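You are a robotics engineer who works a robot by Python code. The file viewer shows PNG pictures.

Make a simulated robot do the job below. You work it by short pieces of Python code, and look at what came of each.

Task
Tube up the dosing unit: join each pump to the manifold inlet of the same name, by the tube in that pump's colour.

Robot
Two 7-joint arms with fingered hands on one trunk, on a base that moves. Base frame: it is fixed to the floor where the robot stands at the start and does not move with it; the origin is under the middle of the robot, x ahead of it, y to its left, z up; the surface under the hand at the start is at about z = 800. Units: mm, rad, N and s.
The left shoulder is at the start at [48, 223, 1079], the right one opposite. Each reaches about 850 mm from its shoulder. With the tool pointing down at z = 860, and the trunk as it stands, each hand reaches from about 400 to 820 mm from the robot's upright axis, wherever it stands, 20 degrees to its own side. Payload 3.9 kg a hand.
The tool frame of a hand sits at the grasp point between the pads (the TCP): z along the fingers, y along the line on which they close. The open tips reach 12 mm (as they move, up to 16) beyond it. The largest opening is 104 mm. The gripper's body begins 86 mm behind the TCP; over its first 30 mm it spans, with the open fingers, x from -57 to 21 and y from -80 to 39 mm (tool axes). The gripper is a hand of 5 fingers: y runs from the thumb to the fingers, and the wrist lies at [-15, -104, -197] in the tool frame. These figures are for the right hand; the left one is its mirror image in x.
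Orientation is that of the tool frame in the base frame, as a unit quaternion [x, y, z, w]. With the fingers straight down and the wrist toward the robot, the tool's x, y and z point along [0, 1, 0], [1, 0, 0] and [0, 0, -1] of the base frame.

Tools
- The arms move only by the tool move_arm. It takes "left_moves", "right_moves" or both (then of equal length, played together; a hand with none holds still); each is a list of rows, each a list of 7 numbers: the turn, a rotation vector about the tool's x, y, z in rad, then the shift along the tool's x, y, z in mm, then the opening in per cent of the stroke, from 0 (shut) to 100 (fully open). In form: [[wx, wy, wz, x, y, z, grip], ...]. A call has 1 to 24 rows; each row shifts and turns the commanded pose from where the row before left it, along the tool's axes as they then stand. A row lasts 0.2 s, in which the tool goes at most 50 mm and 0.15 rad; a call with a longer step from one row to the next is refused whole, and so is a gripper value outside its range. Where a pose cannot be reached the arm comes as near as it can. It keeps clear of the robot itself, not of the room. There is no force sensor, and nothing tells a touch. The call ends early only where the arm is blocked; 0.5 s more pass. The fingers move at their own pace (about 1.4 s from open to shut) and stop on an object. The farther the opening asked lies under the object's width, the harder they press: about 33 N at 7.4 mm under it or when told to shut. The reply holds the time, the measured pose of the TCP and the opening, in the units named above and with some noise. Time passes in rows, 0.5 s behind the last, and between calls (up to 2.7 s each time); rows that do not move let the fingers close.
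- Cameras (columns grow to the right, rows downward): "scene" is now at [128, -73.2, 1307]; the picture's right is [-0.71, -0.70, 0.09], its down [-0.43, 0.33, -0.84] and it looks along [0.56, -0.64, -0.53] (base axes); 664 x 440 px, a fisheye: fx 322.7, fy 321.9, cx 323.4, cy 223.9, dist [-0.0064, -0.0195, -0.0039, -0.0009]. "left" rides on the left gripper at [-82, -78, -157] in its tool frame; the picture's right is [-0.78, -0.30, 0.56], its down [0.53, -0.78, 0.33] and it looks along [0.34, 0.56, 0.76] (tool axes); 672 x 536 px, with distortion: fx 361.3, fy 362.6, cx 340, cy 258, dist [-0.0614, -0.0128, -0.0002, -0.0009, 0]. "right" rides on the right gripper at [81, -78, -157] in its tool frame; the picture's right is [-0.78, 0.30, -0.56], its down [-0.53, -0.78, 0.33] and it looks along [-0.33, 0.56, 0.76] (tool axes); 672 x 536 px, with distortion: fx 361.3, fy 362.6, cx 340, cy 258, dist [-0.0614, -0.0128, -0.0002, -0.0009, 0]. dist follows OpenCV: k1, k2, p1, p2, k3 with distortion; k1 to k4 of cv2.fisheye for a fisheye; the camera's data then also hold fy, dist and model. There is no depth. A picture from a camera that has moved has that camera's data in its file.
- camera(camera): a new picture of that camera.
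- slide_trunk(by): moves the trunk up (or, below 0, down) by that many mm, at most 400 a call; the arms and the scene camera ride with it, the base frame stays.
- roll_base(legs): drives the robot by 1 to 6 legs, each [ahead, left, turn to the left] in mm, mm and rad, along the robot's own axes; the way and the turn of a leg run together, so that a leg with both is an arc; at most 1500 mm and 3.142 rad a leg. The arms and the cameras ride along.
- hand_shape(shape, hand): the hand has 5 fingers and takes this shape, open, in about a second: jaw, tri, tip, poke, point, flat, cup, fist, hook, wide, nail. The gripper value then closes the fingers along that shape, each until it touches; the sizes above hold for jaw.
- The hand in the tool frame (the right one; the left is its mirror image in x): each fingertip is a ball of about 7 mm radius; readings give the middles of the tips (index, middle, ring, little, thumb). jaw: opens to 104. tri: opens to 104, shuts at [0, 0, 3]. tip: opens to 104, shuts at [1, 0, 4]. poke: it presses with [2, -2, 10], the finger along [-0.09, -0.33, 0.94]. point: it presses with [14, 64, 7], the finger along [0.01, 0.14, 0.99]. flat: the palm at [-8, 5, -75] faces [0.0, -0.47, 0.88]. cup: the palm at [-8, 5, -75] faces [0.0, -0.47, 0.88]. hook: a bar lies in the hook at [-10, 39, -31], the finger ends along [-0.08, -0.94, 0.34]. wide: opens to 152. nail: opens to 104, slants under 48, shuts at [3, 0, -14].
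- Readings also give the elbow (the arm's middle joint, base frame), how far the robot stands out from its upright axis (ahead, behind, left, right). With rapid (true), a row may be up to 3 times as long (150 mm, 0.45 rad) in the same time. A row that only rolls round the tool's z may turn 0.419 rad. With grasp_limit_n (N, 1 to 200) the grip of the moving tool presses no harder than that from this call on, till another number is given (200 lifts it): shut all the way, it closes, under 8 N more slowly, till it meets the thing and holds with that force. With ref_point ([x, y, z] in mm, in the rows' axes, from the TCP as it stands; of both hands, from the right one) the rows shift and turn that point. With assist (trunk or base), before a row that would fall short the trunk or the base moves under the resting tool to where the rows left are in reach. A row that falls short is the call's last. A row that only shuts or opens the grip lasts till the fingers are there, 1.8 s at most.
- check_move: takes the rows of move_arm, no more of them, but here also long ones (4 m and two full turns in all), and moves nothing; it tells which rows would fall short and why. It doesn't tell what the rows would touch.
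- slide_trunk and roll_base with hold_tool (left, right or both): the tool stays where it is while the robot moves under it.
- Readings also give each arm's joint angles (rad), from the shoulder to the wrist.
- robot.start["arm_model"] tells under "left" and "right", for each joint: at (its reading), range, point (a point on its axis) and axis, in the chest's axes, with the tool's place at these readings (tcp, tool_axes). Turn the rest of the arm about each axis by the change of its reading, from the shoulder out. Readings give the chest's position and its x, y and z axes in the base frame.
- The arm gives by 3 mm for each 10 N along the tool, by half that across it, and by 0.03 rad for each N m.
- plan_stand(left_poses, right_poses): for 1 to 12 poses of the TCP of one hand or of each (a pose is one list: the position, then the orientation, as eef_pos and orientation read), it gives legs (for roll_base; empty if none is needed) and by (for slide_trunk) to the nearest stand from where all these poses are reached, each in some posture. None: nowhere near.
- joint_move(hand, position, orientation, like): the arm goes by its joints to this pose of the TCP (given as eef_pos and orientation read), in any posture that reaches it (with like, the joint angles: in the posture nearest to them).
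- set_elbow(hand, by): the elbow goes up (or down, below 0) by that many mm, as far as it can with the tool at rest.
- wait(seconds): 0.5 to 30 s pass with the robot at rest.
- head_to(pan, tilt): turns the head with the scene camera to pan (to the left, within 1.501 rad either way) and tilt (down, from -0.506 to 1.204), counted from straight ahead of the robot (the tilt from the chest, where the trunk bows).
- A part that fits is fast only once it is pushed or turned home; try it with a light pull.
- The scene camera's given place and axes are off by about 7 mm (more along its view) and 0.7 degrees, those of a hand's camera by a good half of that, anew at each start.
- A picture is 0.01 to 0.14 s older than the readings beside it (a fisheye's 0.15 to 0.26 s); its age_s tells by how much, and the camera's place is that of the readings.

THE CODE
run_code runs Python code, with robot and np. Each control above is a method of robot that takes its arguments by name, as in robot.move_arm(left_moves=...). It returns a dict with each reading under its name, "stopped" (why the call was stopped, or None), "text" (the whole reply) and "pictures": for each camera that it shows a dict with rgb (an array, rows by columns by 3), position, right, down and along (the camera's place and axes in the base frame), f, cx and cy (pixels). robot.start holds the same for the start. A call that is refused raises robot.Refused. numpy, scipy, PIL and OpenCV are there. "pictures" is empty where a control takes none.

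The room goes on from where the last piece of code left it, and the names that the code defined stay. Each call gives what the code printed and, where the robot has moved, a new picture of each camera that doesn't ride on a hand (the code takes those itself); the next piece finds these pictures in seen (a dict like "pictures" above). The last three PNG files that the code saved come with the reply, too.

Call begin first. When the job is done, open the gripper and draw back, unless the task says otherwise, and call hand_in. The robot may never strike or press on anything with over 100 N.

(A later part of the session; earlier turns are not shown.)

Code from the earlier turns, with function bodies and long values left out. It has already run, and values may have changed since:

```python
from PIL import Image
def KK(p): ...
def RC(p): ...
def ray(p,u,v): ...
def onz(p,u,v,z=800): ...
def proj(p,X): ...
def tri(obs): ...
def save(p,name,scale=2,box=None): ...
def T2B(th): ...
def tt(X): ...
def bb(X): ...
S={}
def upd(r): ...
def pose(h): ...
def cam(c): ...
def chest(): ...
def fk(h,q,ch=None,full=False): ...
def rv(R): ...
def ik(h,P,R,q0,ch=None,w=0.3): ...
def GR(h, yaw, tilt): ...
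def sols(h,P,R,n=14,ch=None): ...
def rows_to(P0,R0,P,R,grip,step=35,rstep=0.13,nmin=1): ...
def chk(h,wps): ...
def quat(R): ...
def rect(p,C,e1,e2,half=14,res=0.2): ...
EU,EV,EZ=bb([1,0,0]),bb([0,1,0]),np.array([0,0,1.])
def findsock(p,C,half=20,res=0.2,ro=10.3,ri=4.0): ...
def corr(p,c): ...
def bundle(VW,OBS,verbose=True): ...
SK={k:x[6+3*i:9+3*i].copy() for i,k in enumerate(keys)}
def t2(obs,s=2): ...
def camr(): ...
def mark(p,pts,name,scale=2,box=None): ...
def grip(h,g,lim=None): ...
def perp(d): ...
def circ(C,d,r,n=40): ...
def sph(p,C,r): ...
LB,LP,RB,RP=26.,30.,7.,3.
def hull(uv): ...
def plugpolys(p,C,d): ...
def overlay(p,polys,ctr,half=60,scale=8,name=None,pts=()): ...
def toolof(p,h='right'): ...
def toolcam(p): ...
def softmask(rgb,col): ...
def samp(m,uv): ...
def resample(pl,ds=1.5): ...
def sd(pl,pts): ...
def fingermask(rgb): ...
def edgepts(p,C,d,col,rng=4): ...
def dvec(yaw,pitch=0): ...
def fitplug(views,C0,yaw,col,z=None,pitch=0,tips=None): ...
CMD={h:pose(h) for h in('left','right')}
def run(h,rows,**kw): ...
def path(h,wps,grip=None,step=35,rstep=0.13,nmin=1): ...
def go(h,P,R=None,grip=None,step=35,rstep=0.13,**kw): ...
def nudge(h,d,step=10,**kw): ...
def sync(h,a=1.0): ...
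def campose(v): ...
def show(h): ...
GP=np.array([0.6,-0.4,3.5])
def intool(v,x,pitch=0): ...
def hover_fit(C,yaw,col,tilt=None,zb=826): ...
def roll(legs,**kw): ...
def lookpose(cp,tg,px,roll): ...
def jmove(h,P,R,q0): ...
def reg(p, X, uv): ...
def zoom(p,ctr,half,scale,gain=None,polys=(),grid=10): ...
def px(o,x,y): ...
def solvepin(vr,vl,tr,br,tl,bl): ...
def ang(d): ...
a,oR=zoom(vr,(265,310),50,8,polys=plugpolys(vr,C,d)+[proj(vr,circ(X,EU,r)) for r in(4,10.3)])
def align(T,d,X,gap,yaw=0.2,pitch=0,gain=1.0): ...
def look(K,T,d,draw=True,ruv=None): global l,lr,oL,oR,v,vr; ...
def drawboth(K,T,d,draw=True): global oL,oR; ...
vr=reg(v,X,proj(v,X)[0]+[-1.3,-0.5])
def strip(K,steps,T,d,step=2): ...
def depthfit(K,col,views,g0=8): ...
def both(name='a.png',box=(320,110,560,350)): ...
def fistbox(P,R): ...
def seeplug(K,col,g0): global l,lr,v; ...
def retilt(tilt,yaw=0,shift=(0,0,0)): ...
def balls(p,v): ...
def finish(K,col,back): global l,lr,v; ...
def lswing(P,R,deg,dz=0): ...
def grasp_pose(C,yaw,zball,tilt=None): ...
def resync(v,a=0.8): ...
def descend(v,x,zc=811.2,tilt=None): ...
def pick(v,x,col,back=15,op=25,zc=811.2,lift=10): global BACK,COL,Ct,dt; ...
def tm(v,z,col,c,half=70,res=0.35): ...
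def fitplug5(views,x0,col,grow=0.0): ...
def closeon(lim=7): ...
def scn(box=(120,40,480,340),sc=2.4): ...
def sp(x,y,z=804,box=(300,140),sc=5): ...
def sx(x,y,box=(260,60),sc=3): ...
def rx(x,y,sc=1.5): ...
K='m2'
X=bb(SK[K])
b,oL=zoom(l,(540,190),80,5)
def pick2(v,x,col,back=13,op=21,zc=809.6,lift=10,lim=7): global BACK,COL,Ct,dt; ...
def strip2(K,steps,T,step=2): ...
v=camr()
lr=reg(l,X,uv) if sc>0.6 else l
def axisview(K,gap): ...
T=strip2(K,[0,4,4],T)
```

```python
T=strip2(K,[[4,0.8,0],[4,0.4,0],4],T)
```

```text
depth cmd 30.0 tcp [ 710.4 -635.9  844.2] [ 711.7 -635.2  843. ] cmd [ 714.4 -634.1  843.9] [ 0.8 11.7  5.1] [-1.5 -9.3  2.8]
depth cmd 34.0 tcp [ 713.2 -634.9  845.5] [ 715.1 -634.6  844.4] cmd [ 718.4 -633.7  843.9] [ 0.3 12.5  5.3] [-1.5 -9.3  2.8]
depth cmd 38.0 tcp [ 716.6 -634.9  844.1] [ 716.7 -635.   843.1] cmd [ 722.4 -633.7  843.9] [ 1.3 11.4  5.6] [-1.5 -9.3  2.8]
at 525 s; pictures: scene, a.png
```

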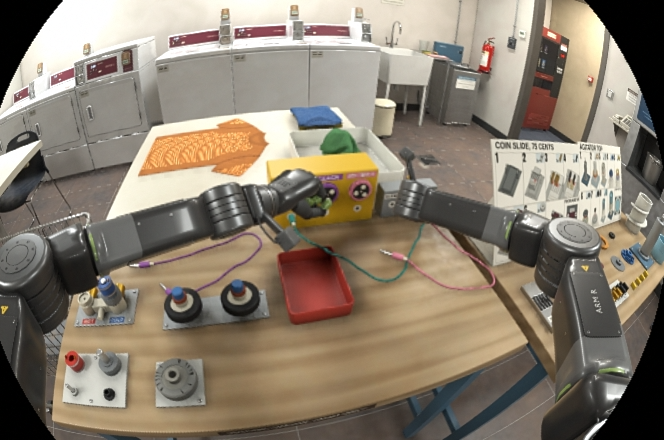

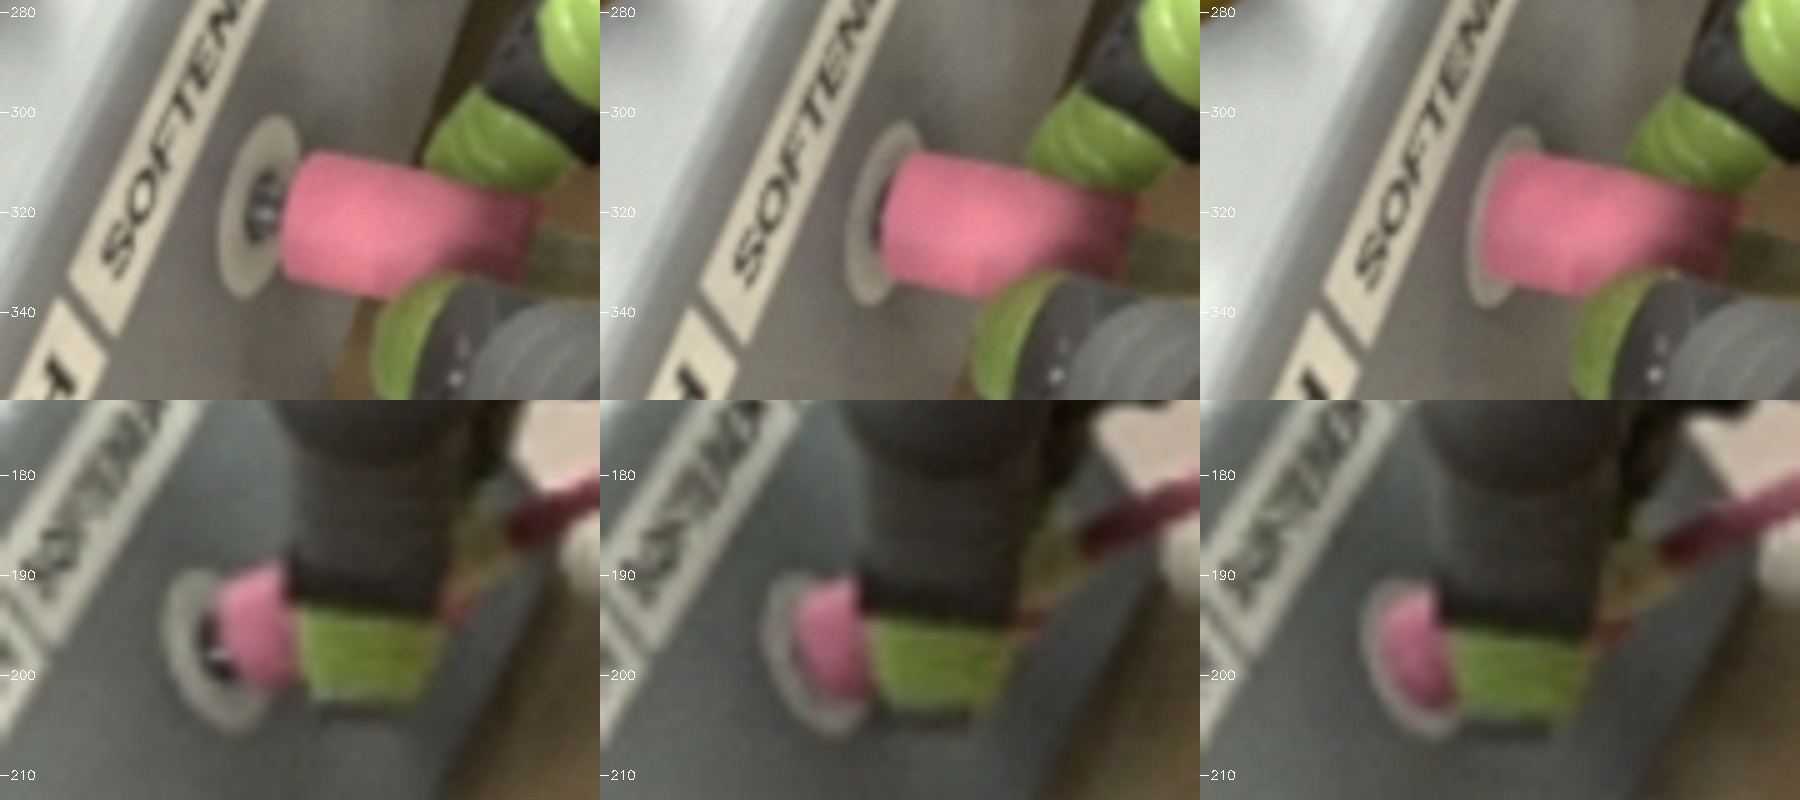

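```python
T=strip2(K,[2.5,2.5],T)
```

```text
depth cmd 40.5 tcp [ 715.8 -635.2  844.4] [ 716.8 -635.2  844.8] cmd [ 724.9 -633.7  843.9] [-0.3 12.3  4.8] [ -1.8 -10.1   3.5]
depth cmd 43.0 tcp [ 716.8 -635.   844.4] [ 718.6 -635.8  845.4] cmd [ 727.4 -633.7  843.9] [-0.3 12.3  4.8] [-2.8 -9.9  2.4]
at 526 s; pictures: scene, a.png
```

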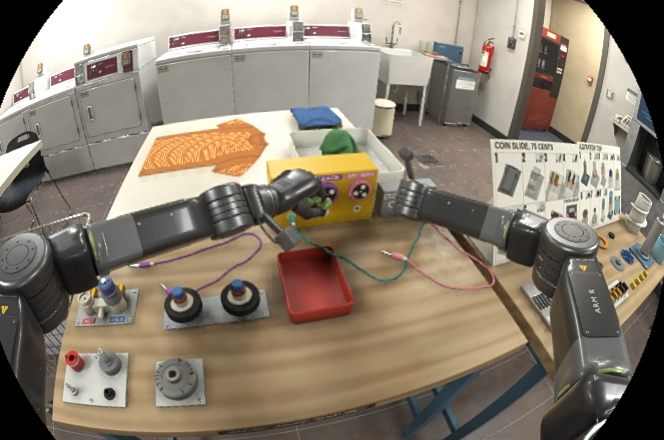

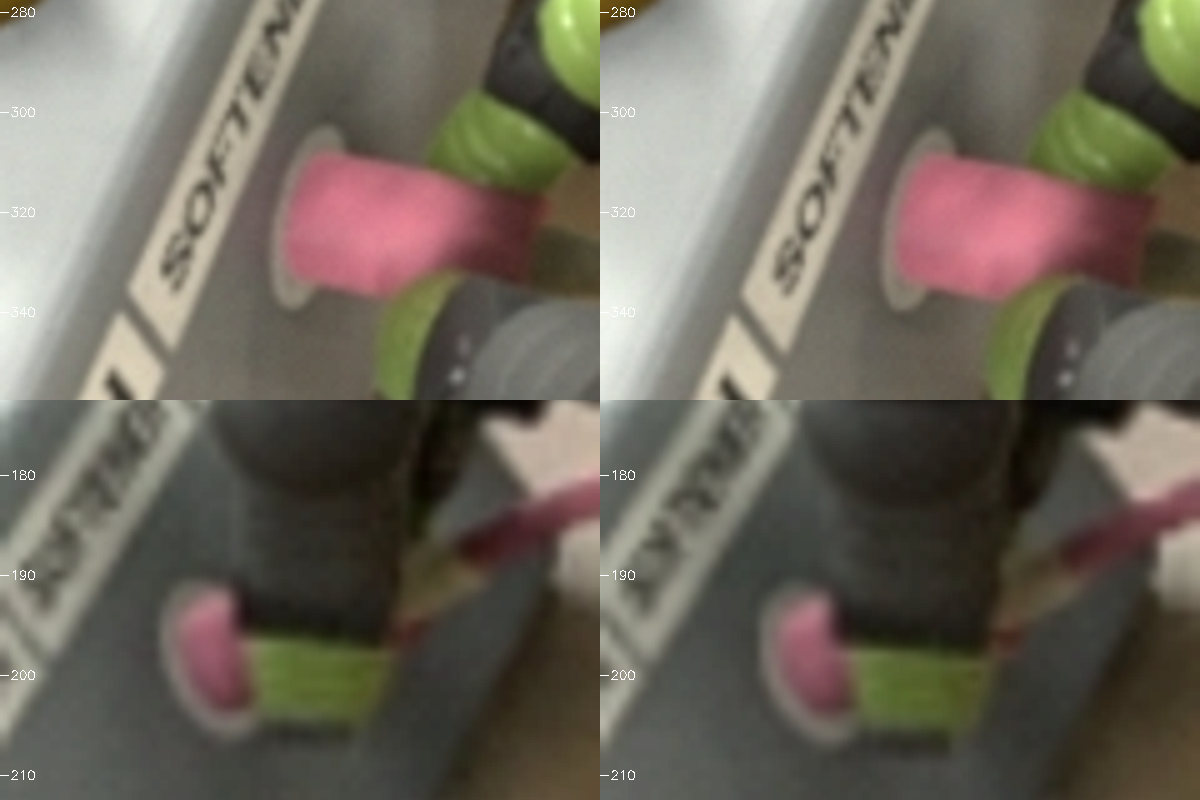

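```python
finish(K,'pink',13)
```

```text
right pos [ 716.  -632.9  844.7] cmd [ 714.4 -633.7  843.9] rot err mrad [ 0.9 -1.   4.8] w 1.0 q [1.63, 0.76, -1.79, 1.24, 0.58, -1.2, 2.68] elbow [ 297.6 -641.2 1057.9]
[[0.6, 12.6, 5.2], [-9.1, -1.5, -58.4], [-24.7, -3.9, -64.9], [-37.5, -5.8, -71.5], [-1.6, -9.2, 1.9]]
width 27.9 [[-0.1, 21.1, 4.2], [-8.7, -5.6, -48.0], [-24.9, -5.8, -57.4], [-37.2, -7.8, -63.0], [-0.9, -22.4, 2.9]]
at 532 s; pictures: scene, a.png
```

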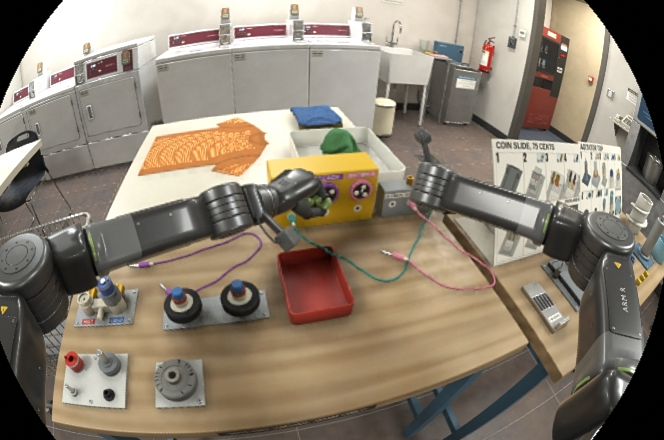

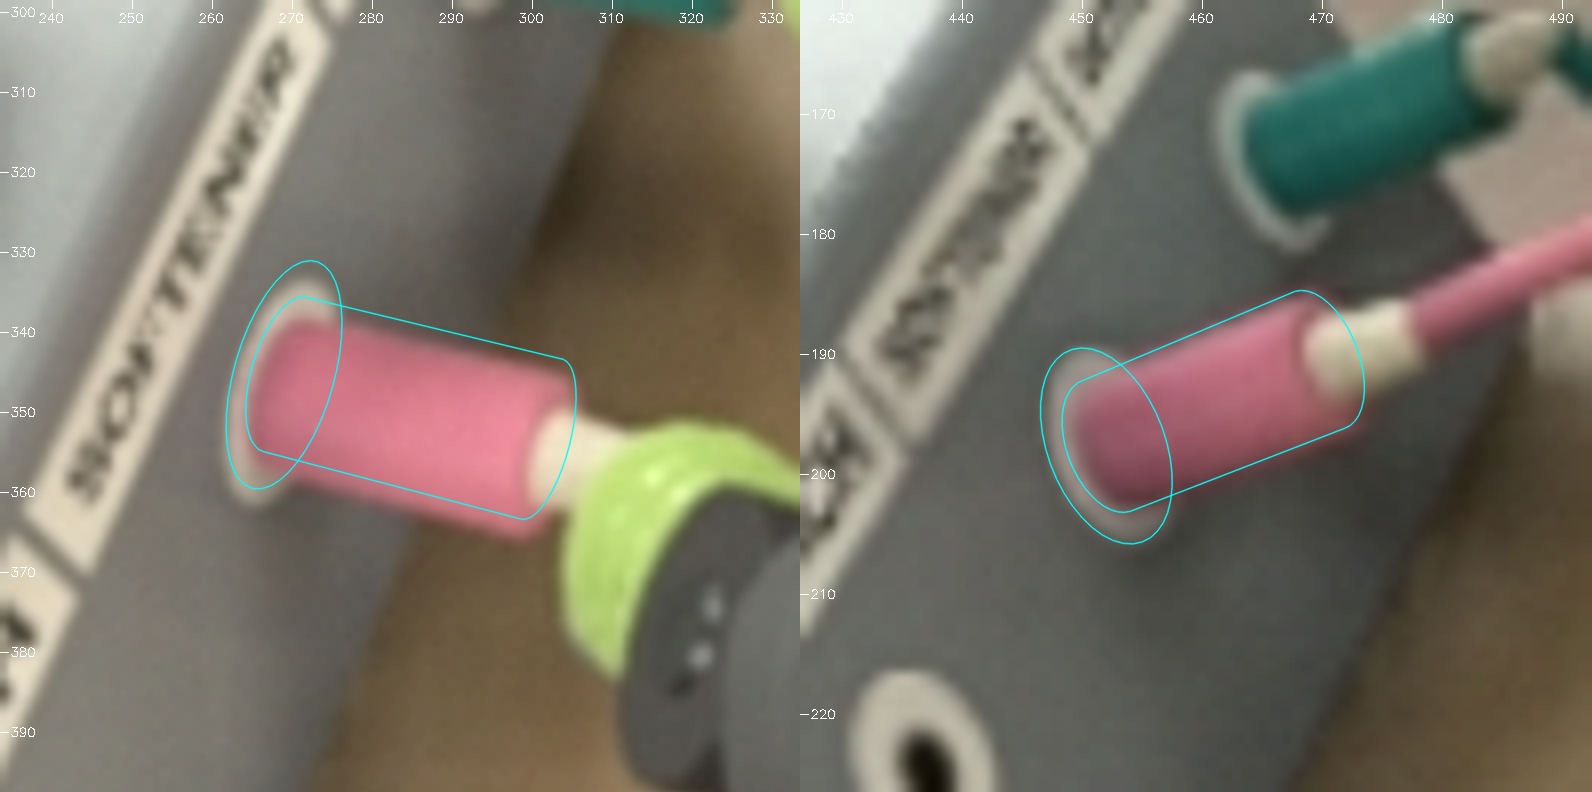

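```python
for cp,rl in [((530,-190,990),30),((510,-170,995),30),((520,-175,1000),35)]:
    PL,RL=lookpose(cp,(715,-488.6,842),(470,200),rl); print(tt(PL),fistbox(PL,RL)); 
    q,e=ik('left',PL,RL,np.array(S['left_joint angles'])); print(np.round(q,2).tolist(),e)
PL,RL=lookpose((520,-175,1000),(715,-488.6,842),(470,200),35); chk('left',[(PL,RL)])
s=cam('scene'); B=dict(box=(340,200),sc=8); save(s,'s.png',8,box=(340,200,460,300))
```

```text
[ 681.4 -271.6  901.2] (array([ 595.2, -308.7,  878.5]), array([ 745.7, -140.9, 1031.9]))
[1.86, 0.25, -2.16, 1.13, -2.35, -0.24, -1.99] 0.001419842948637059
[ 663.5 -250.1  908.5] (array([ 575.3, -286.8,  885. ]), array([ 727.3, -118.8, 1038.6]))
[1.85, 0.37, -2.08, 1.29, -2.31, -0.15, -2.12] 0.0010612001771251884
[ 674.3 -257.5  917.4] (array([ 585.8, -295.9,  896.9]), array([ 736.8, -129.9, 1048.5]))
[1.91, 0.3, -2.17, 1.21, -2.37, -0.22, -2.05] 0.001254470206692112
1 rows: every row is in reach
left fingertips at the last pose, as now bent (base frame): [[517.0, -450.0, 960.0], [532.0, -445.0, 960.0], [546.0, -438.0, 962.0], [557.0, -432.0, 966.0], [512.0, -493.0, 941.0]]
at 532 s; pictures: scene, s.png
```

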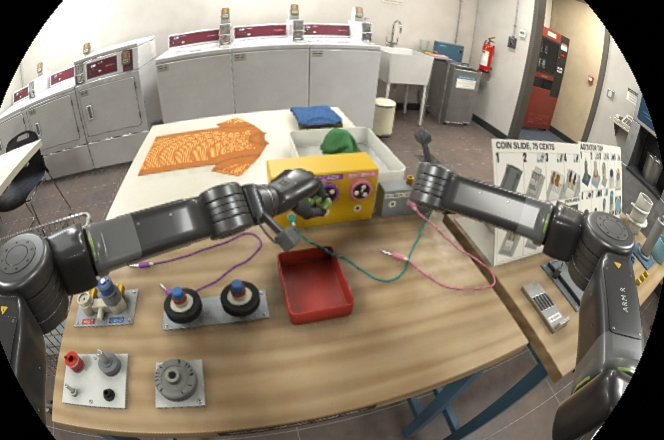

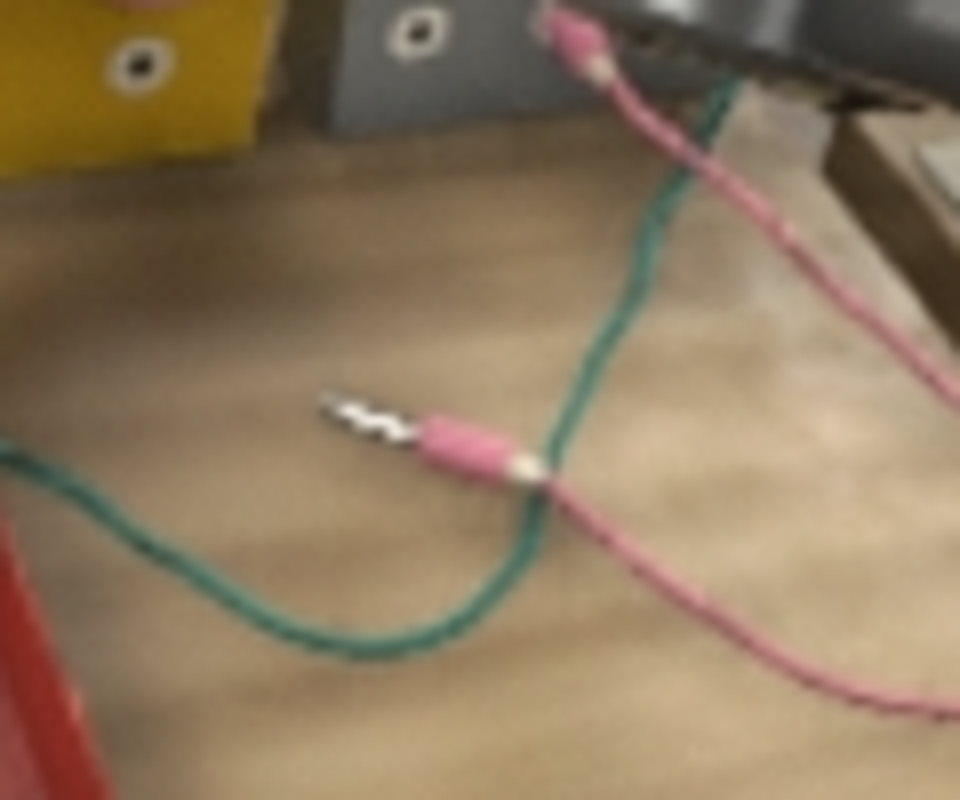

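```python
PL,RL=lookpose((490,-170,1000),(715,-488.6,842),(470,200),35); print(tt(PL),fistbox(PL,RL)); chk('left',[(PL,RL)])
F=sp(425,436,808,**B); Rr=sp(510,462,808,**B); yaw=np.degrees(np.arctan2(F[1]-Rr[1],F[0]-Rr[0])); print(F,Rr,yaw)
go('left',PL,RL,step=25); show('left')
go('right',bb([610,-570,900]),GR('right',25,25),step=20)
v=camr(); im,g=rect(v,bb([600,-540,808]),-EV,-EU,100,0.25); Image.fromarray(im).save('a.png')
```

```text
[ 649.8 -244.6  920.3] (array([ 555.8, -283. ,  898.9]), array([ 711.3, -117. , 1050.6]))
1 rows: every row is in reach
left fingertips at the last pose, as now bent (base frame): [[496.0, -429.0, 962.0], [511.0, -423.0, 962.0], [525.0, -415.0, 964.0], [535.0, -409.0, 968.0], [494.0, -473.0, 944.0]]
[ 601.5 -521.8  808. ] [ 586.1 -541.5  808. ] 51.90511359616489
left pos [ 645.6 -246.6  918.7] cmd [ 649.8 -244.6  920.3] rot err mrad [-0.7  1.9 -0.3] w 0.2 q [1.8, 0.47, -1.91, 1.44, -2.26, 0.02, -2.36] elbow [ 345.1  147.7 1100.4]
at 535 s; pictures: scene, a.png
```

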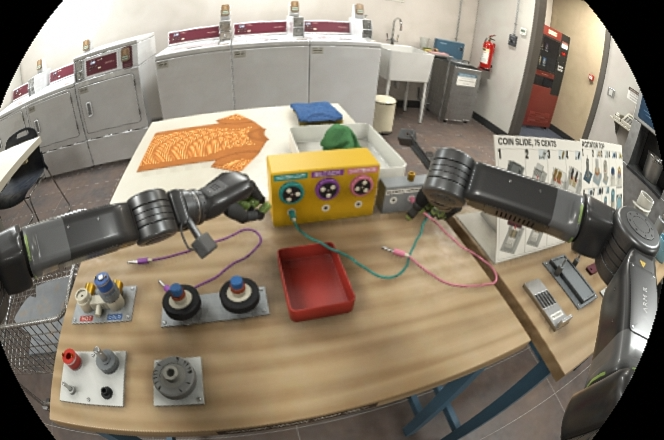

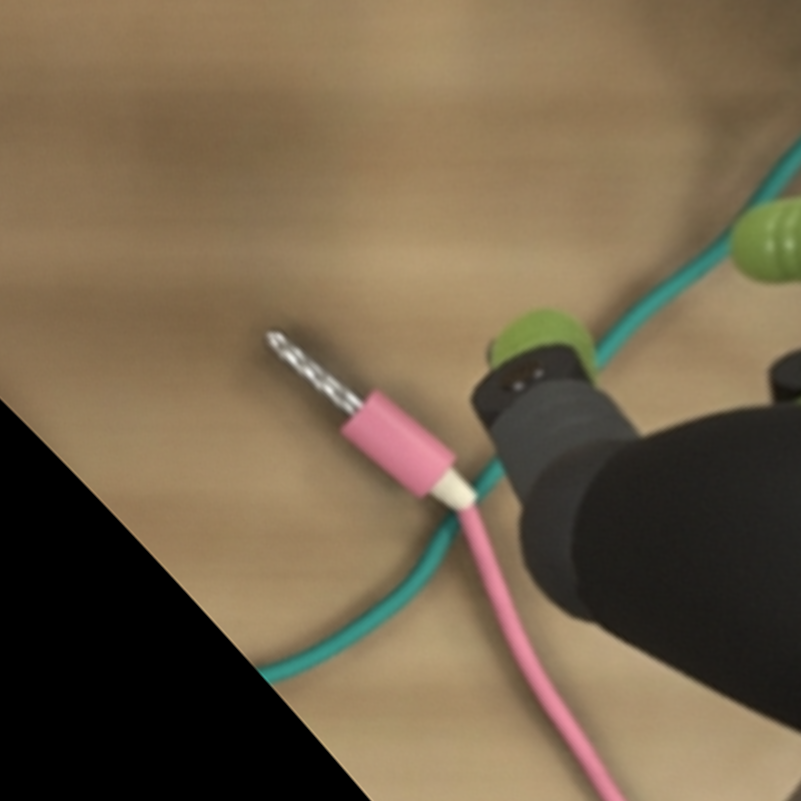

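```python
BACK=13
v,x=hover_fit([597.3,-530],50,'pink',zb=830)
pick2(v,x,'pink',zc=810.5,op=22)
```

```text
fit [ 597.2 -528.5  808.    51.7] n [52] rms 0.53 mean 0.14
width 23.3 [[0.6, 17.7, 3.9], [-9.0, -3.7, -46.3], [-25.3, -7.0, -55.1], [-36.0, -8.0, -61.7], [0.0, -19.2, 3.3]]
resync [0.4 0.5 0.7] [-0.2  6.2 -2. ]
fit [ 595.6 -529.5  808.    50.9] n [60] rms 0.63 mean 0.43
resync [-0.5 -0.9 -0.8] [ 1.9 -1.4  7.5]
trim [-0.5 -0.3  0. ]
fit [ 596.9 -529.8  808.    51.5] n [44] rms 0.73 mean 0.54
in tool (array([11.2, -0.8, 10.3]), array([ 0.9, -0. ,  0.4])) cam tcp [ 588.5 -541.7  812.6]
right pos [ 589.  -540.1  812.9] cmd [ 587.4 -541.2  810.5] rot err mrad [-0.1  1.9  1.8] w 23.9 q [1.74, 1.12, -1.88, 1.8, 0.78, -0.87, 1.88] elbow [ 207.3 -718.4 1070.5]
[[0.6, 17.7, 3.9], [-9.0, -3.7, -46.3], [-25.3, -7.0, -55.1], [-36.1, -8.0, -60.7], [0.0, -19.2, 3.3]]
width 10.0 [[0.3, 9.8, 3.3], [-9.5, -2.3, -49.2], [-26.2, -7.1, -56.3], [-35.7, -7.9, -63.3], [1.5, -14.0, 3.3]]
7.3 [[2.3, 8.6, 4.2], [-7.5, -2.9, -56.8], [-24.5, -6.1, -64.1], [-36.0, -7.0, -68.9], [1.3, -13.6, 2.8]]
[ 1.5 10.2  4.1] [  1.3 -13.6   2.8] dist 23.8 8.1
at 542 s; pictures: scene, a.png
```

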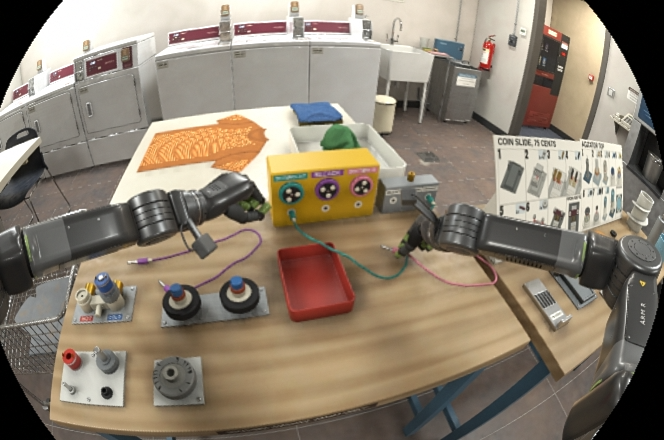

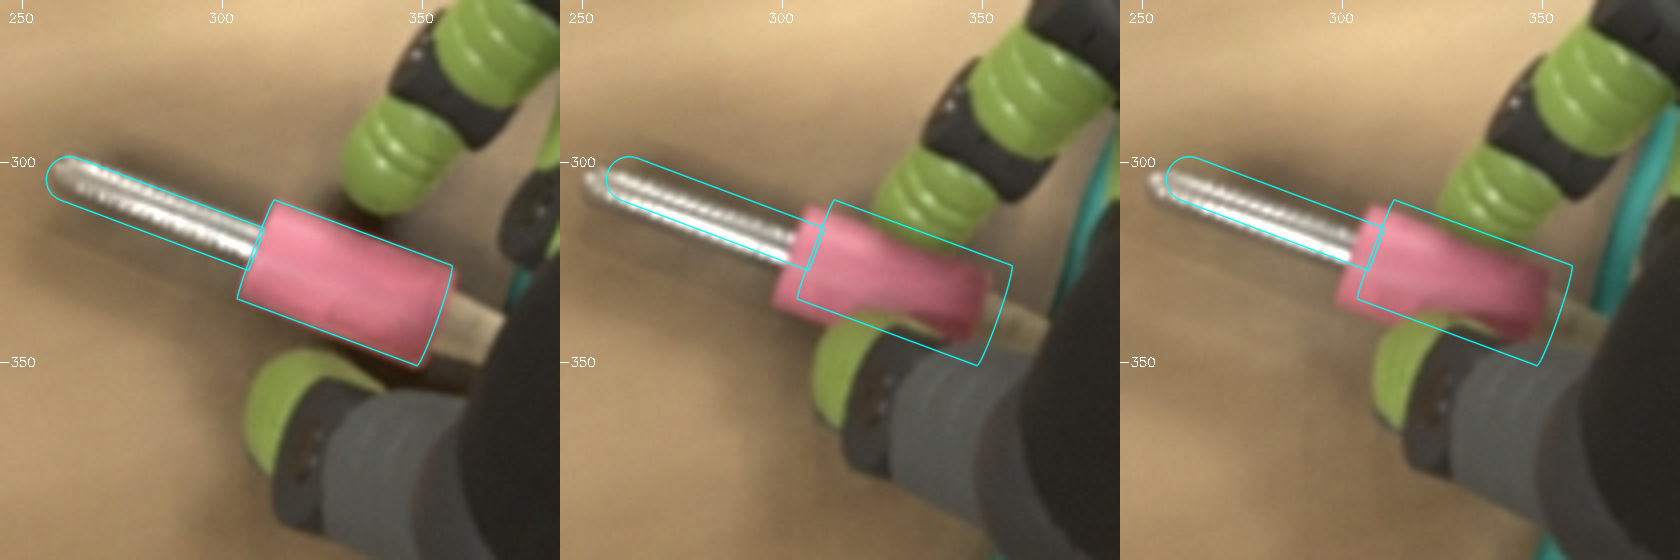

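```python
K='p3'; X=bb(SK[K])
Ct=np.array([14.5,-2.0,10.8]); dt=np.array([0.906,-0.02,0.423]); dt/=np.linalg.norm(dt)
nudge('right',[0,0,26],step=6)
go('right',bb([620,-505,849]),GR('right',0,25),step=8,rstep=0.07)
go('right',bb([674,SK[K][1]-1,846.5]),None,step=8)
print(S['right_fingertips']); show('right')
v=camr(); Pc,Rc=campose(v); d=Rc@dt; T=Pc+Rc@Ct+(LP-RP)*d; print(tt(T)-SK[K],ang(d))
look(K,T,d)
```

```text
[[1.5, 10.2, 4.1], [-7.6, -2.8, -55.0], [-25.7, -5.5, -61.6], [-36.5, -6.1, -67.9], [1.3, -13.6, 2.8]]
right pos [ 673.4 -488.8  846.1] cmd [ 674.  -489.6  846.5] rot err mrad [ 2.7  2.1 -2.7] w 8.2 q [1.72, 0.51, -1.76, 1.28, 0.9, -1.61, 2.53] elbow [ 346.  -575.9 1073.9]
[-17.6   1.3   1.4] (np.float64(1.2736926521063079), np.float64(0.008087216765481152))
left sock [-4.5 -0.1] 0.98; right sock [-0.8 -1.4] 0.80
(218, 260, 8) (420, 161, 10)
at 549 s; pictures: scene, a.png
```

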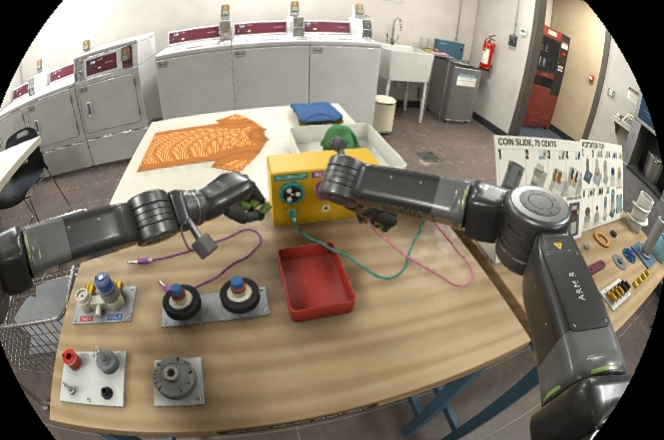

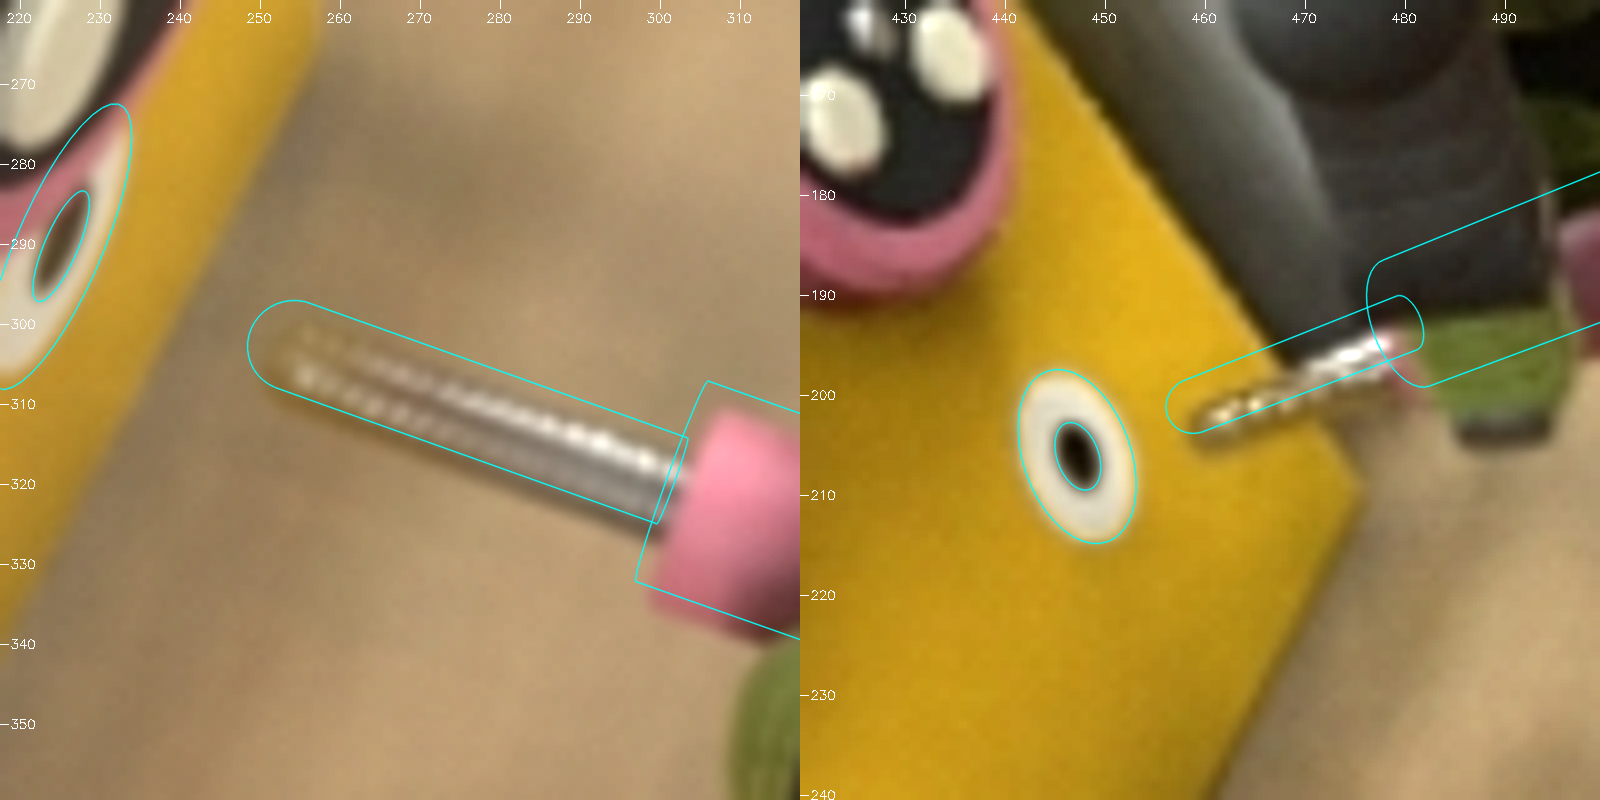

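```python
T,d,e=solvepin(vr,lr,px(oR,305,358),px(oR,680,505),px(oL,415,425),px(oL,610,355)); print(tt(T)-SK[K],ang(d),e)
T,d=align(T,d,X,9,gain=0.7); upd(robot.wait(seconds=0.5)); look(K,T,d); print(tt(campose(v)[0]),tt(campose(vr)[0]),tt(CMD['right'][0]))
```

```text
[-18.    0.5  -2.1] (np.float64(-0.46156072545131105), np.float64(0.3294726094039574)) [0.09114013318526717, 0.09114013318525611]
left sock [-4.6 -0. ] 0.96; right sock [-1.5 -0.2] 0.39
(218, 260, 8) (420, 161, 10)
[ 683.2 -489.6  849.7] [ 683.2 -489.6  849.7] [ 683.  -490.4  848.8]
at 551 s; pictures: scene, a.png
```

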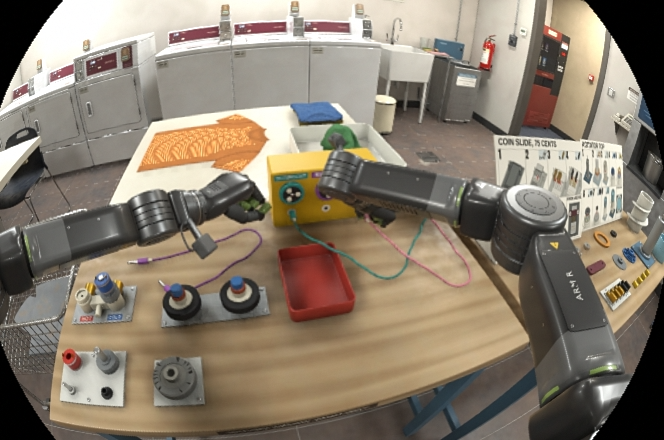

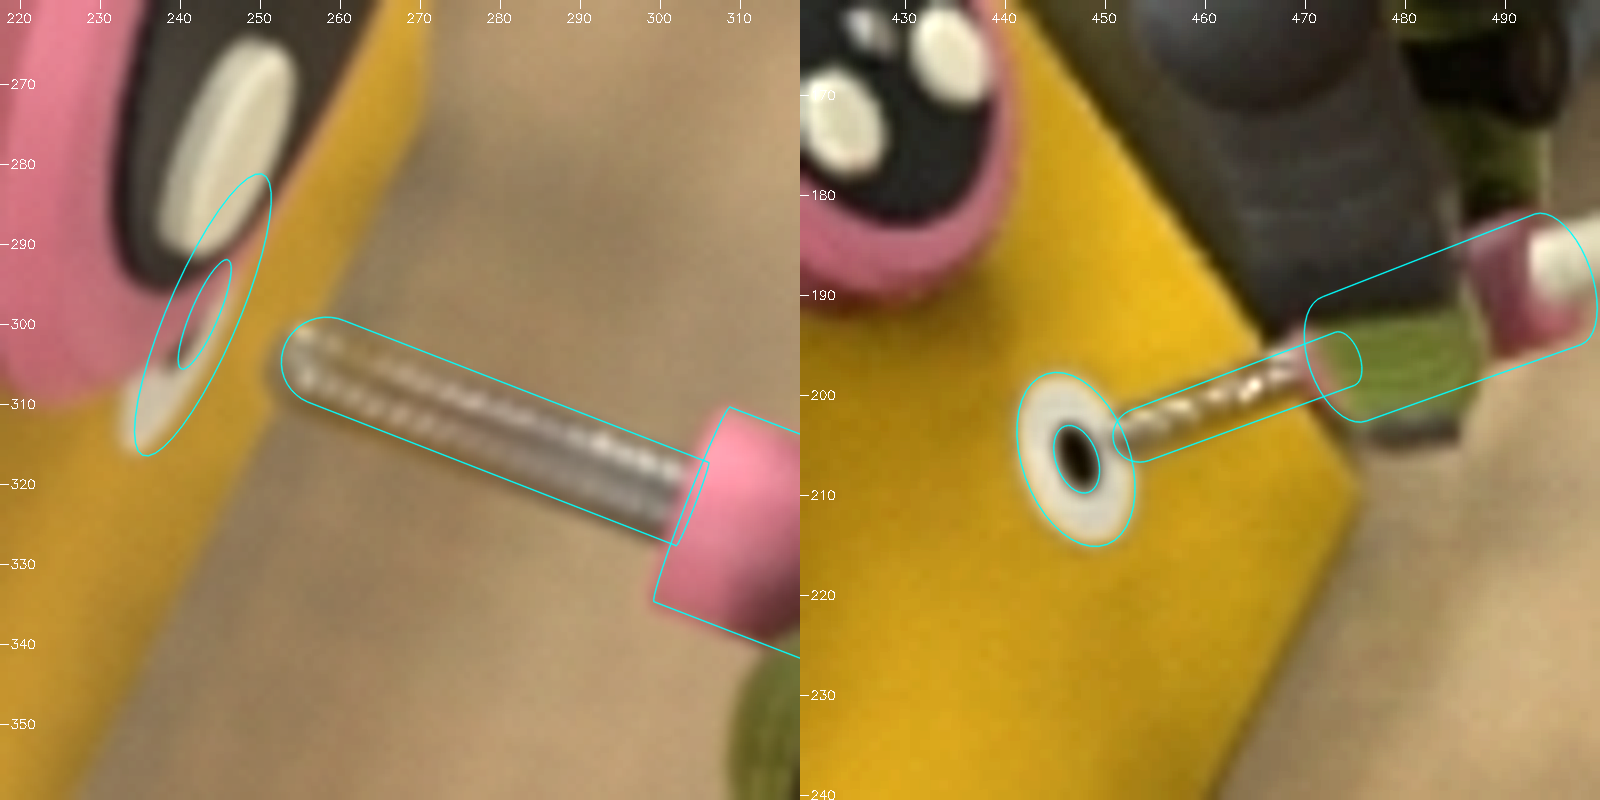

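```python
T=strip2(K,[[5.5,0,-0.3],3.5],T)
```

```text
depth cmd -0.5 tcp [ 688.2 -490.1  848.6] [ 688.8 -489.   848.3] cmd [ 688.5 -490.4  848.5] [ 1.5 10.2  4.1] [  1.3 -13.6   2.8]
depth cmd 3.0 tcp [ 692.6 -490.   849.1] [ 694.4 -489.6  849. ] cmd [ 692.  -490.4  848.5] [ 1.5 10.2  4.1] [  1.3 -13.6   2.8]
at 553 s; pictures: scene, a.png
```

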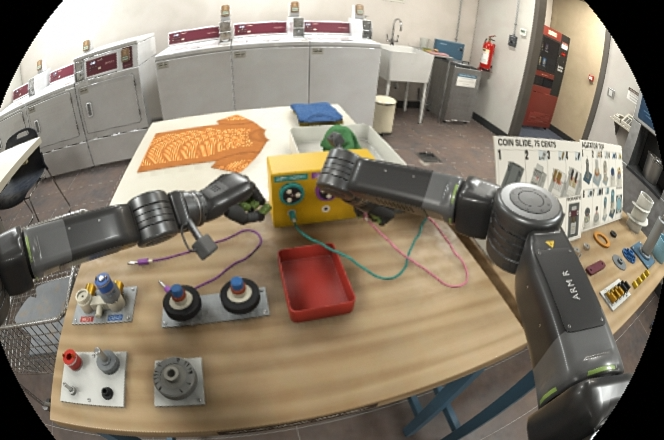

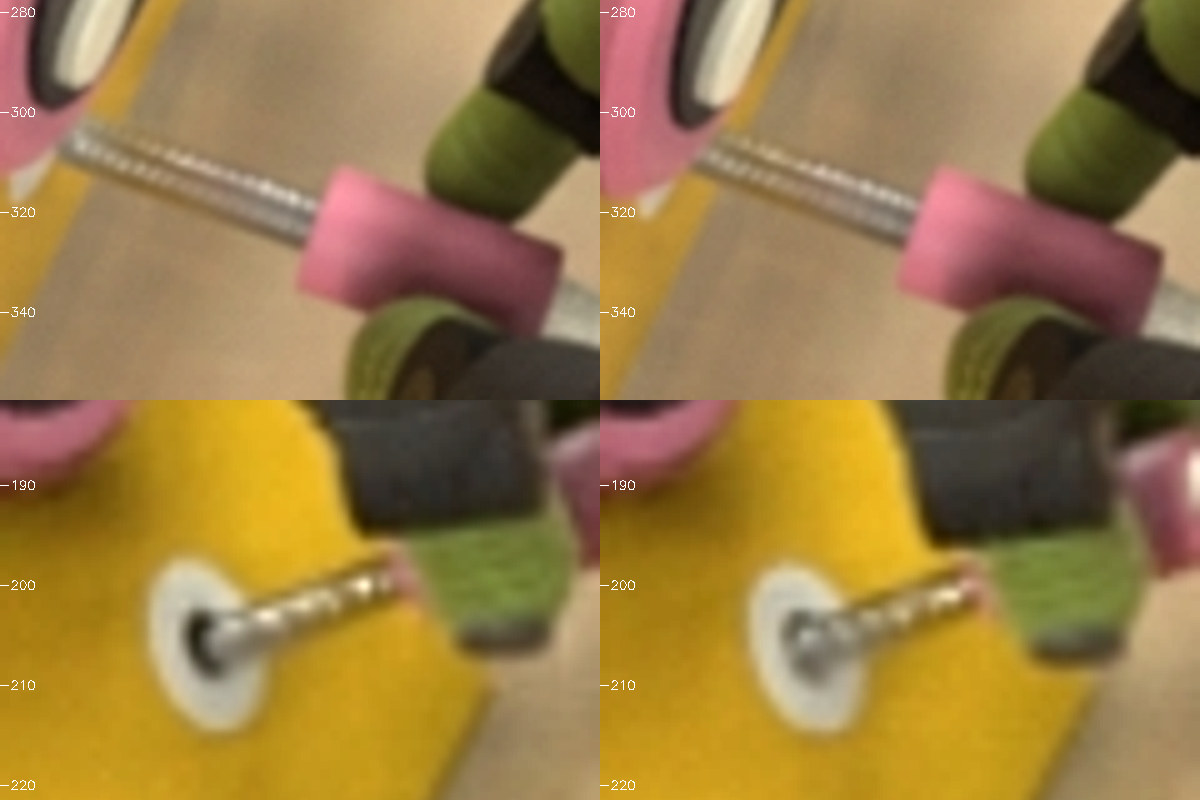

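```python
T=strip2(K,[3,[3,0.3,0],3],T)
```

```text
depth cmd 6.0 tcp [ 694.2 -489.6  849.3] [ 695.4 -489.8  848.6] cmd [ 695.  -490.4  848.5] [ 1.5 10.2  4.1] [  1.3 -13.6   2.8]
depth cmd 9.0 tcp [ 698.2 -490.6  848.5] [ 698.  -490.3  850.4] cmd [ 698.  -490.1  848.5] [ 1.5 10.2  4.1] [  1.3 -13.6   2.8]
depth cmd 12.0 tcp [ 700.5 -490.2  849. ] [ 701.6 -489.3  849.6] cmd [ 701.  -490.1  848.5] [ 1.5 10.2  4.1] [  1.3 -13.6   2.8]
at 555 s; pictures: scene, a.png
```

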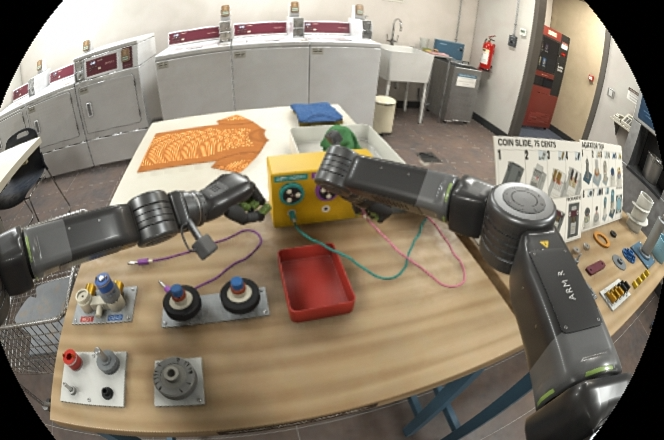

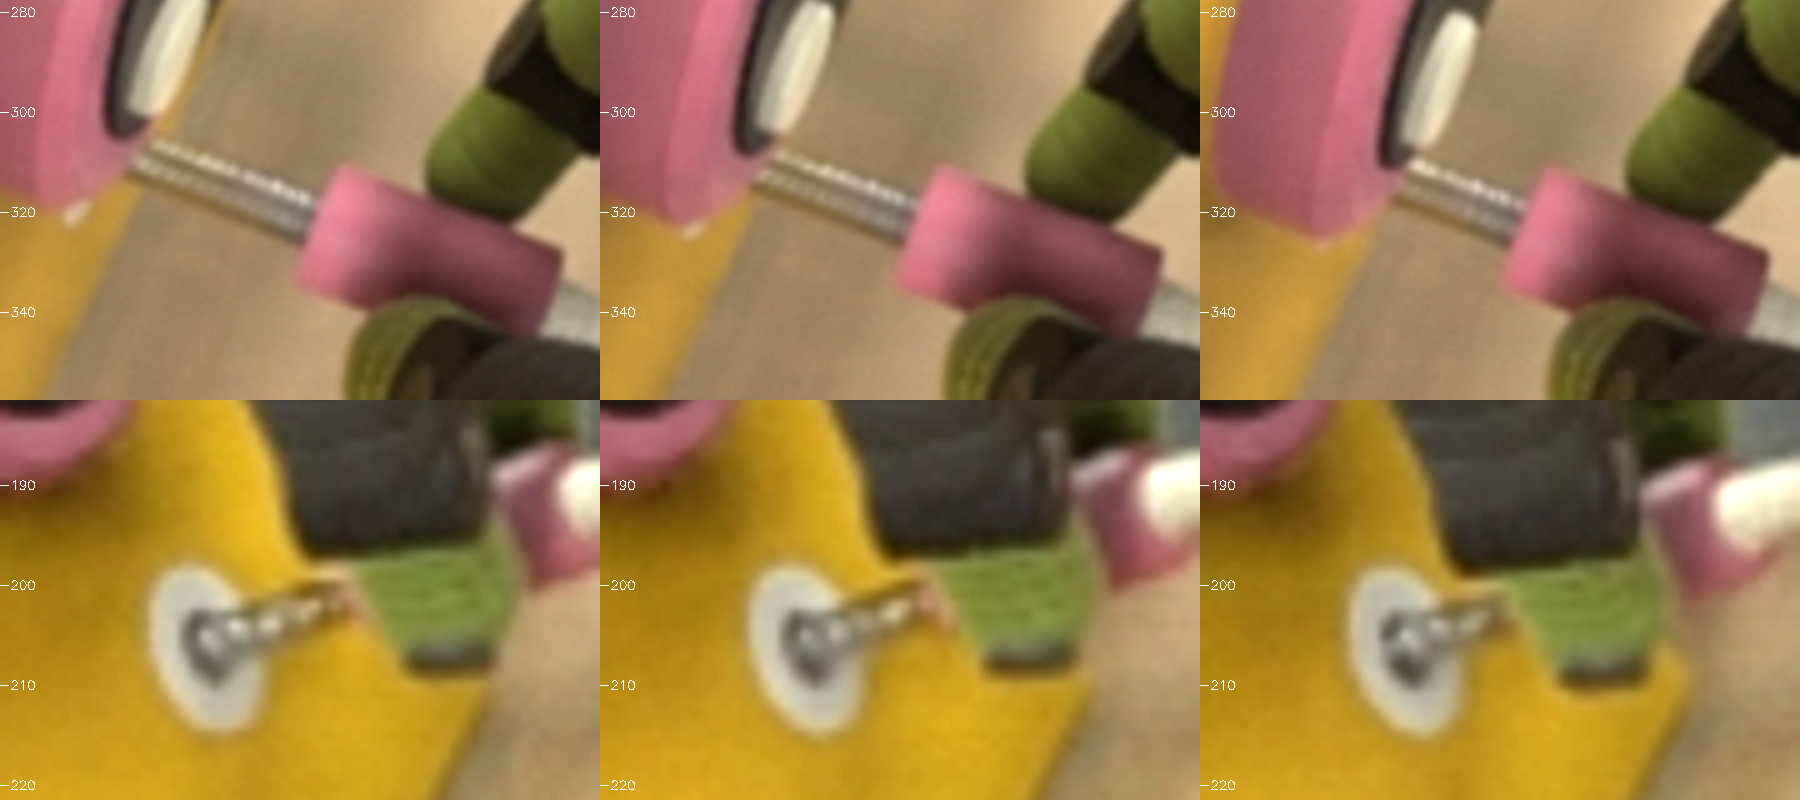

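```python
T=strip2(K,[[3,0.4,0.3],3,2.5],T)
```

```text
depth cmd 15.0 tcp [ 702.1 -490.2  848.5] [ 703.  -489.3  849.8] cmd [ 704.  -489.7  848.8] [ 0.3 10.8  4.1] [ -0.9 -13.    3.5]
depth cmd 18.0 tcp [ 706.9 -489.2  849. ] [ 707.5 -488.9  849.1] cmd [ 707.  -489.7  848.8] [2.1 9.6 3.5] [ -0.9 -13.    3.5]
depth cmd 20.5 tcp [ 707.1 -490.   849.6] [ 709.1 -489.3  850.1] cmd [ 709.5 -489.7  848.8] [2.1 9.6 3.5] [ -0.9 -13.    3.5]
at 557 s; pictures: scene, a.png
```

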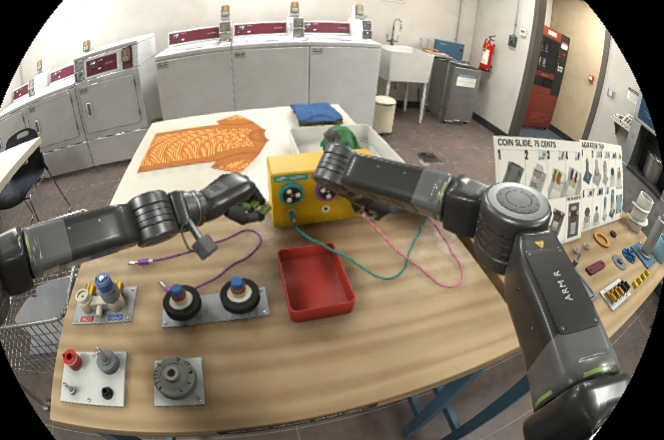

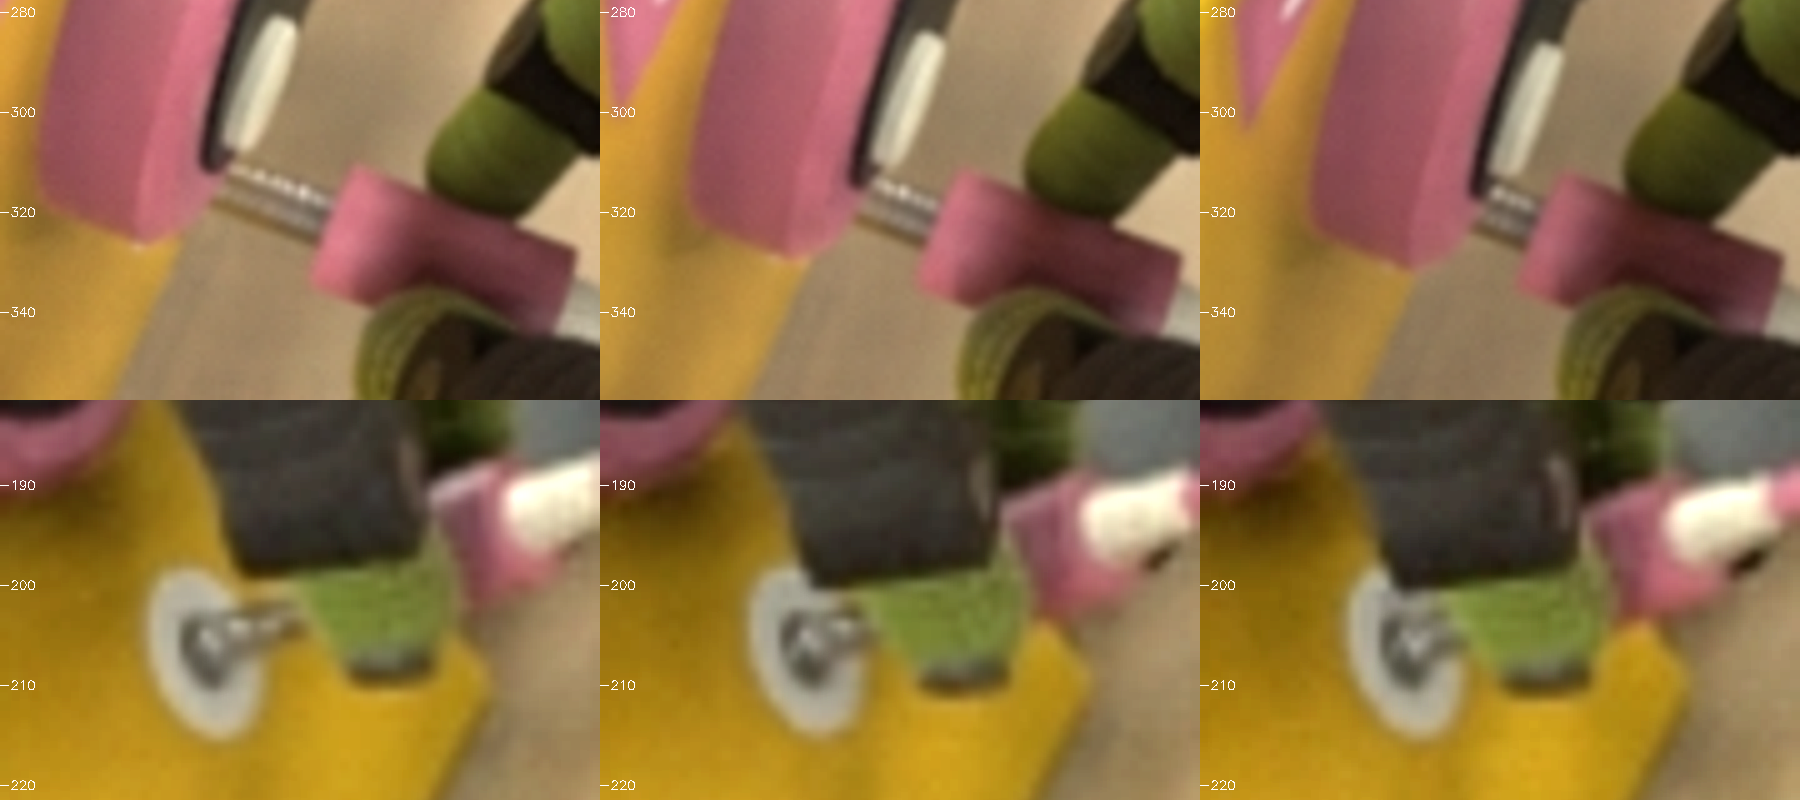

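```python
nudge('right',[-2,0,-0.5],step=2); grip('right',24)
bm=tt(CMD['right'][0]+CMD['right'][1]@GP); print(bm)
retilt(45,0,(702.5-bm[0],SK[K][1]+0.3-bm[1],841.8-bm[2]))
x=seeplug(K,'pink',14); show('right')
print('ball mid',tt(campose(v)[0]+campose(v)[1]@GP), 'cmd',tt(CMD['right'][0]+CMD['right'][1]@GP))
```

```text
width 22.8 [[0.0, 20.4, 4.8], [-9.1, -4.2, -47.6], [-24.1, -7.2, -56.0], [-36.3, -7.9, -62.2], [-0.4, -19.3, 3.5]]
[ 709.5 -489.3  845.3]
fit [ 724.4 -488.2  841.9    0.3] n [74] rms 0.46 mean 0.35
front centre rel socket [-11.6   0.4   0. ] yaw 0.3 in tool [14.2  0.4 20.6]  balls behind front: 21.7
right pos [ 700.7 -487.6  844.9] cmd [ 699.6 -488.7  843.9] rot err mrad [ 1.7  1.6 -1.3] w 22.8 q [1.66, 0.56, -1.8, 1.39, 0.6, -1.49, 2.86] elbow [ 338.  -587.7 1053.9]
ball mid [ 702.6 -487.4  844.3] cmd [ 702.5 -488.3  841.8]
at 561 s; pictures: scene, a.png
```

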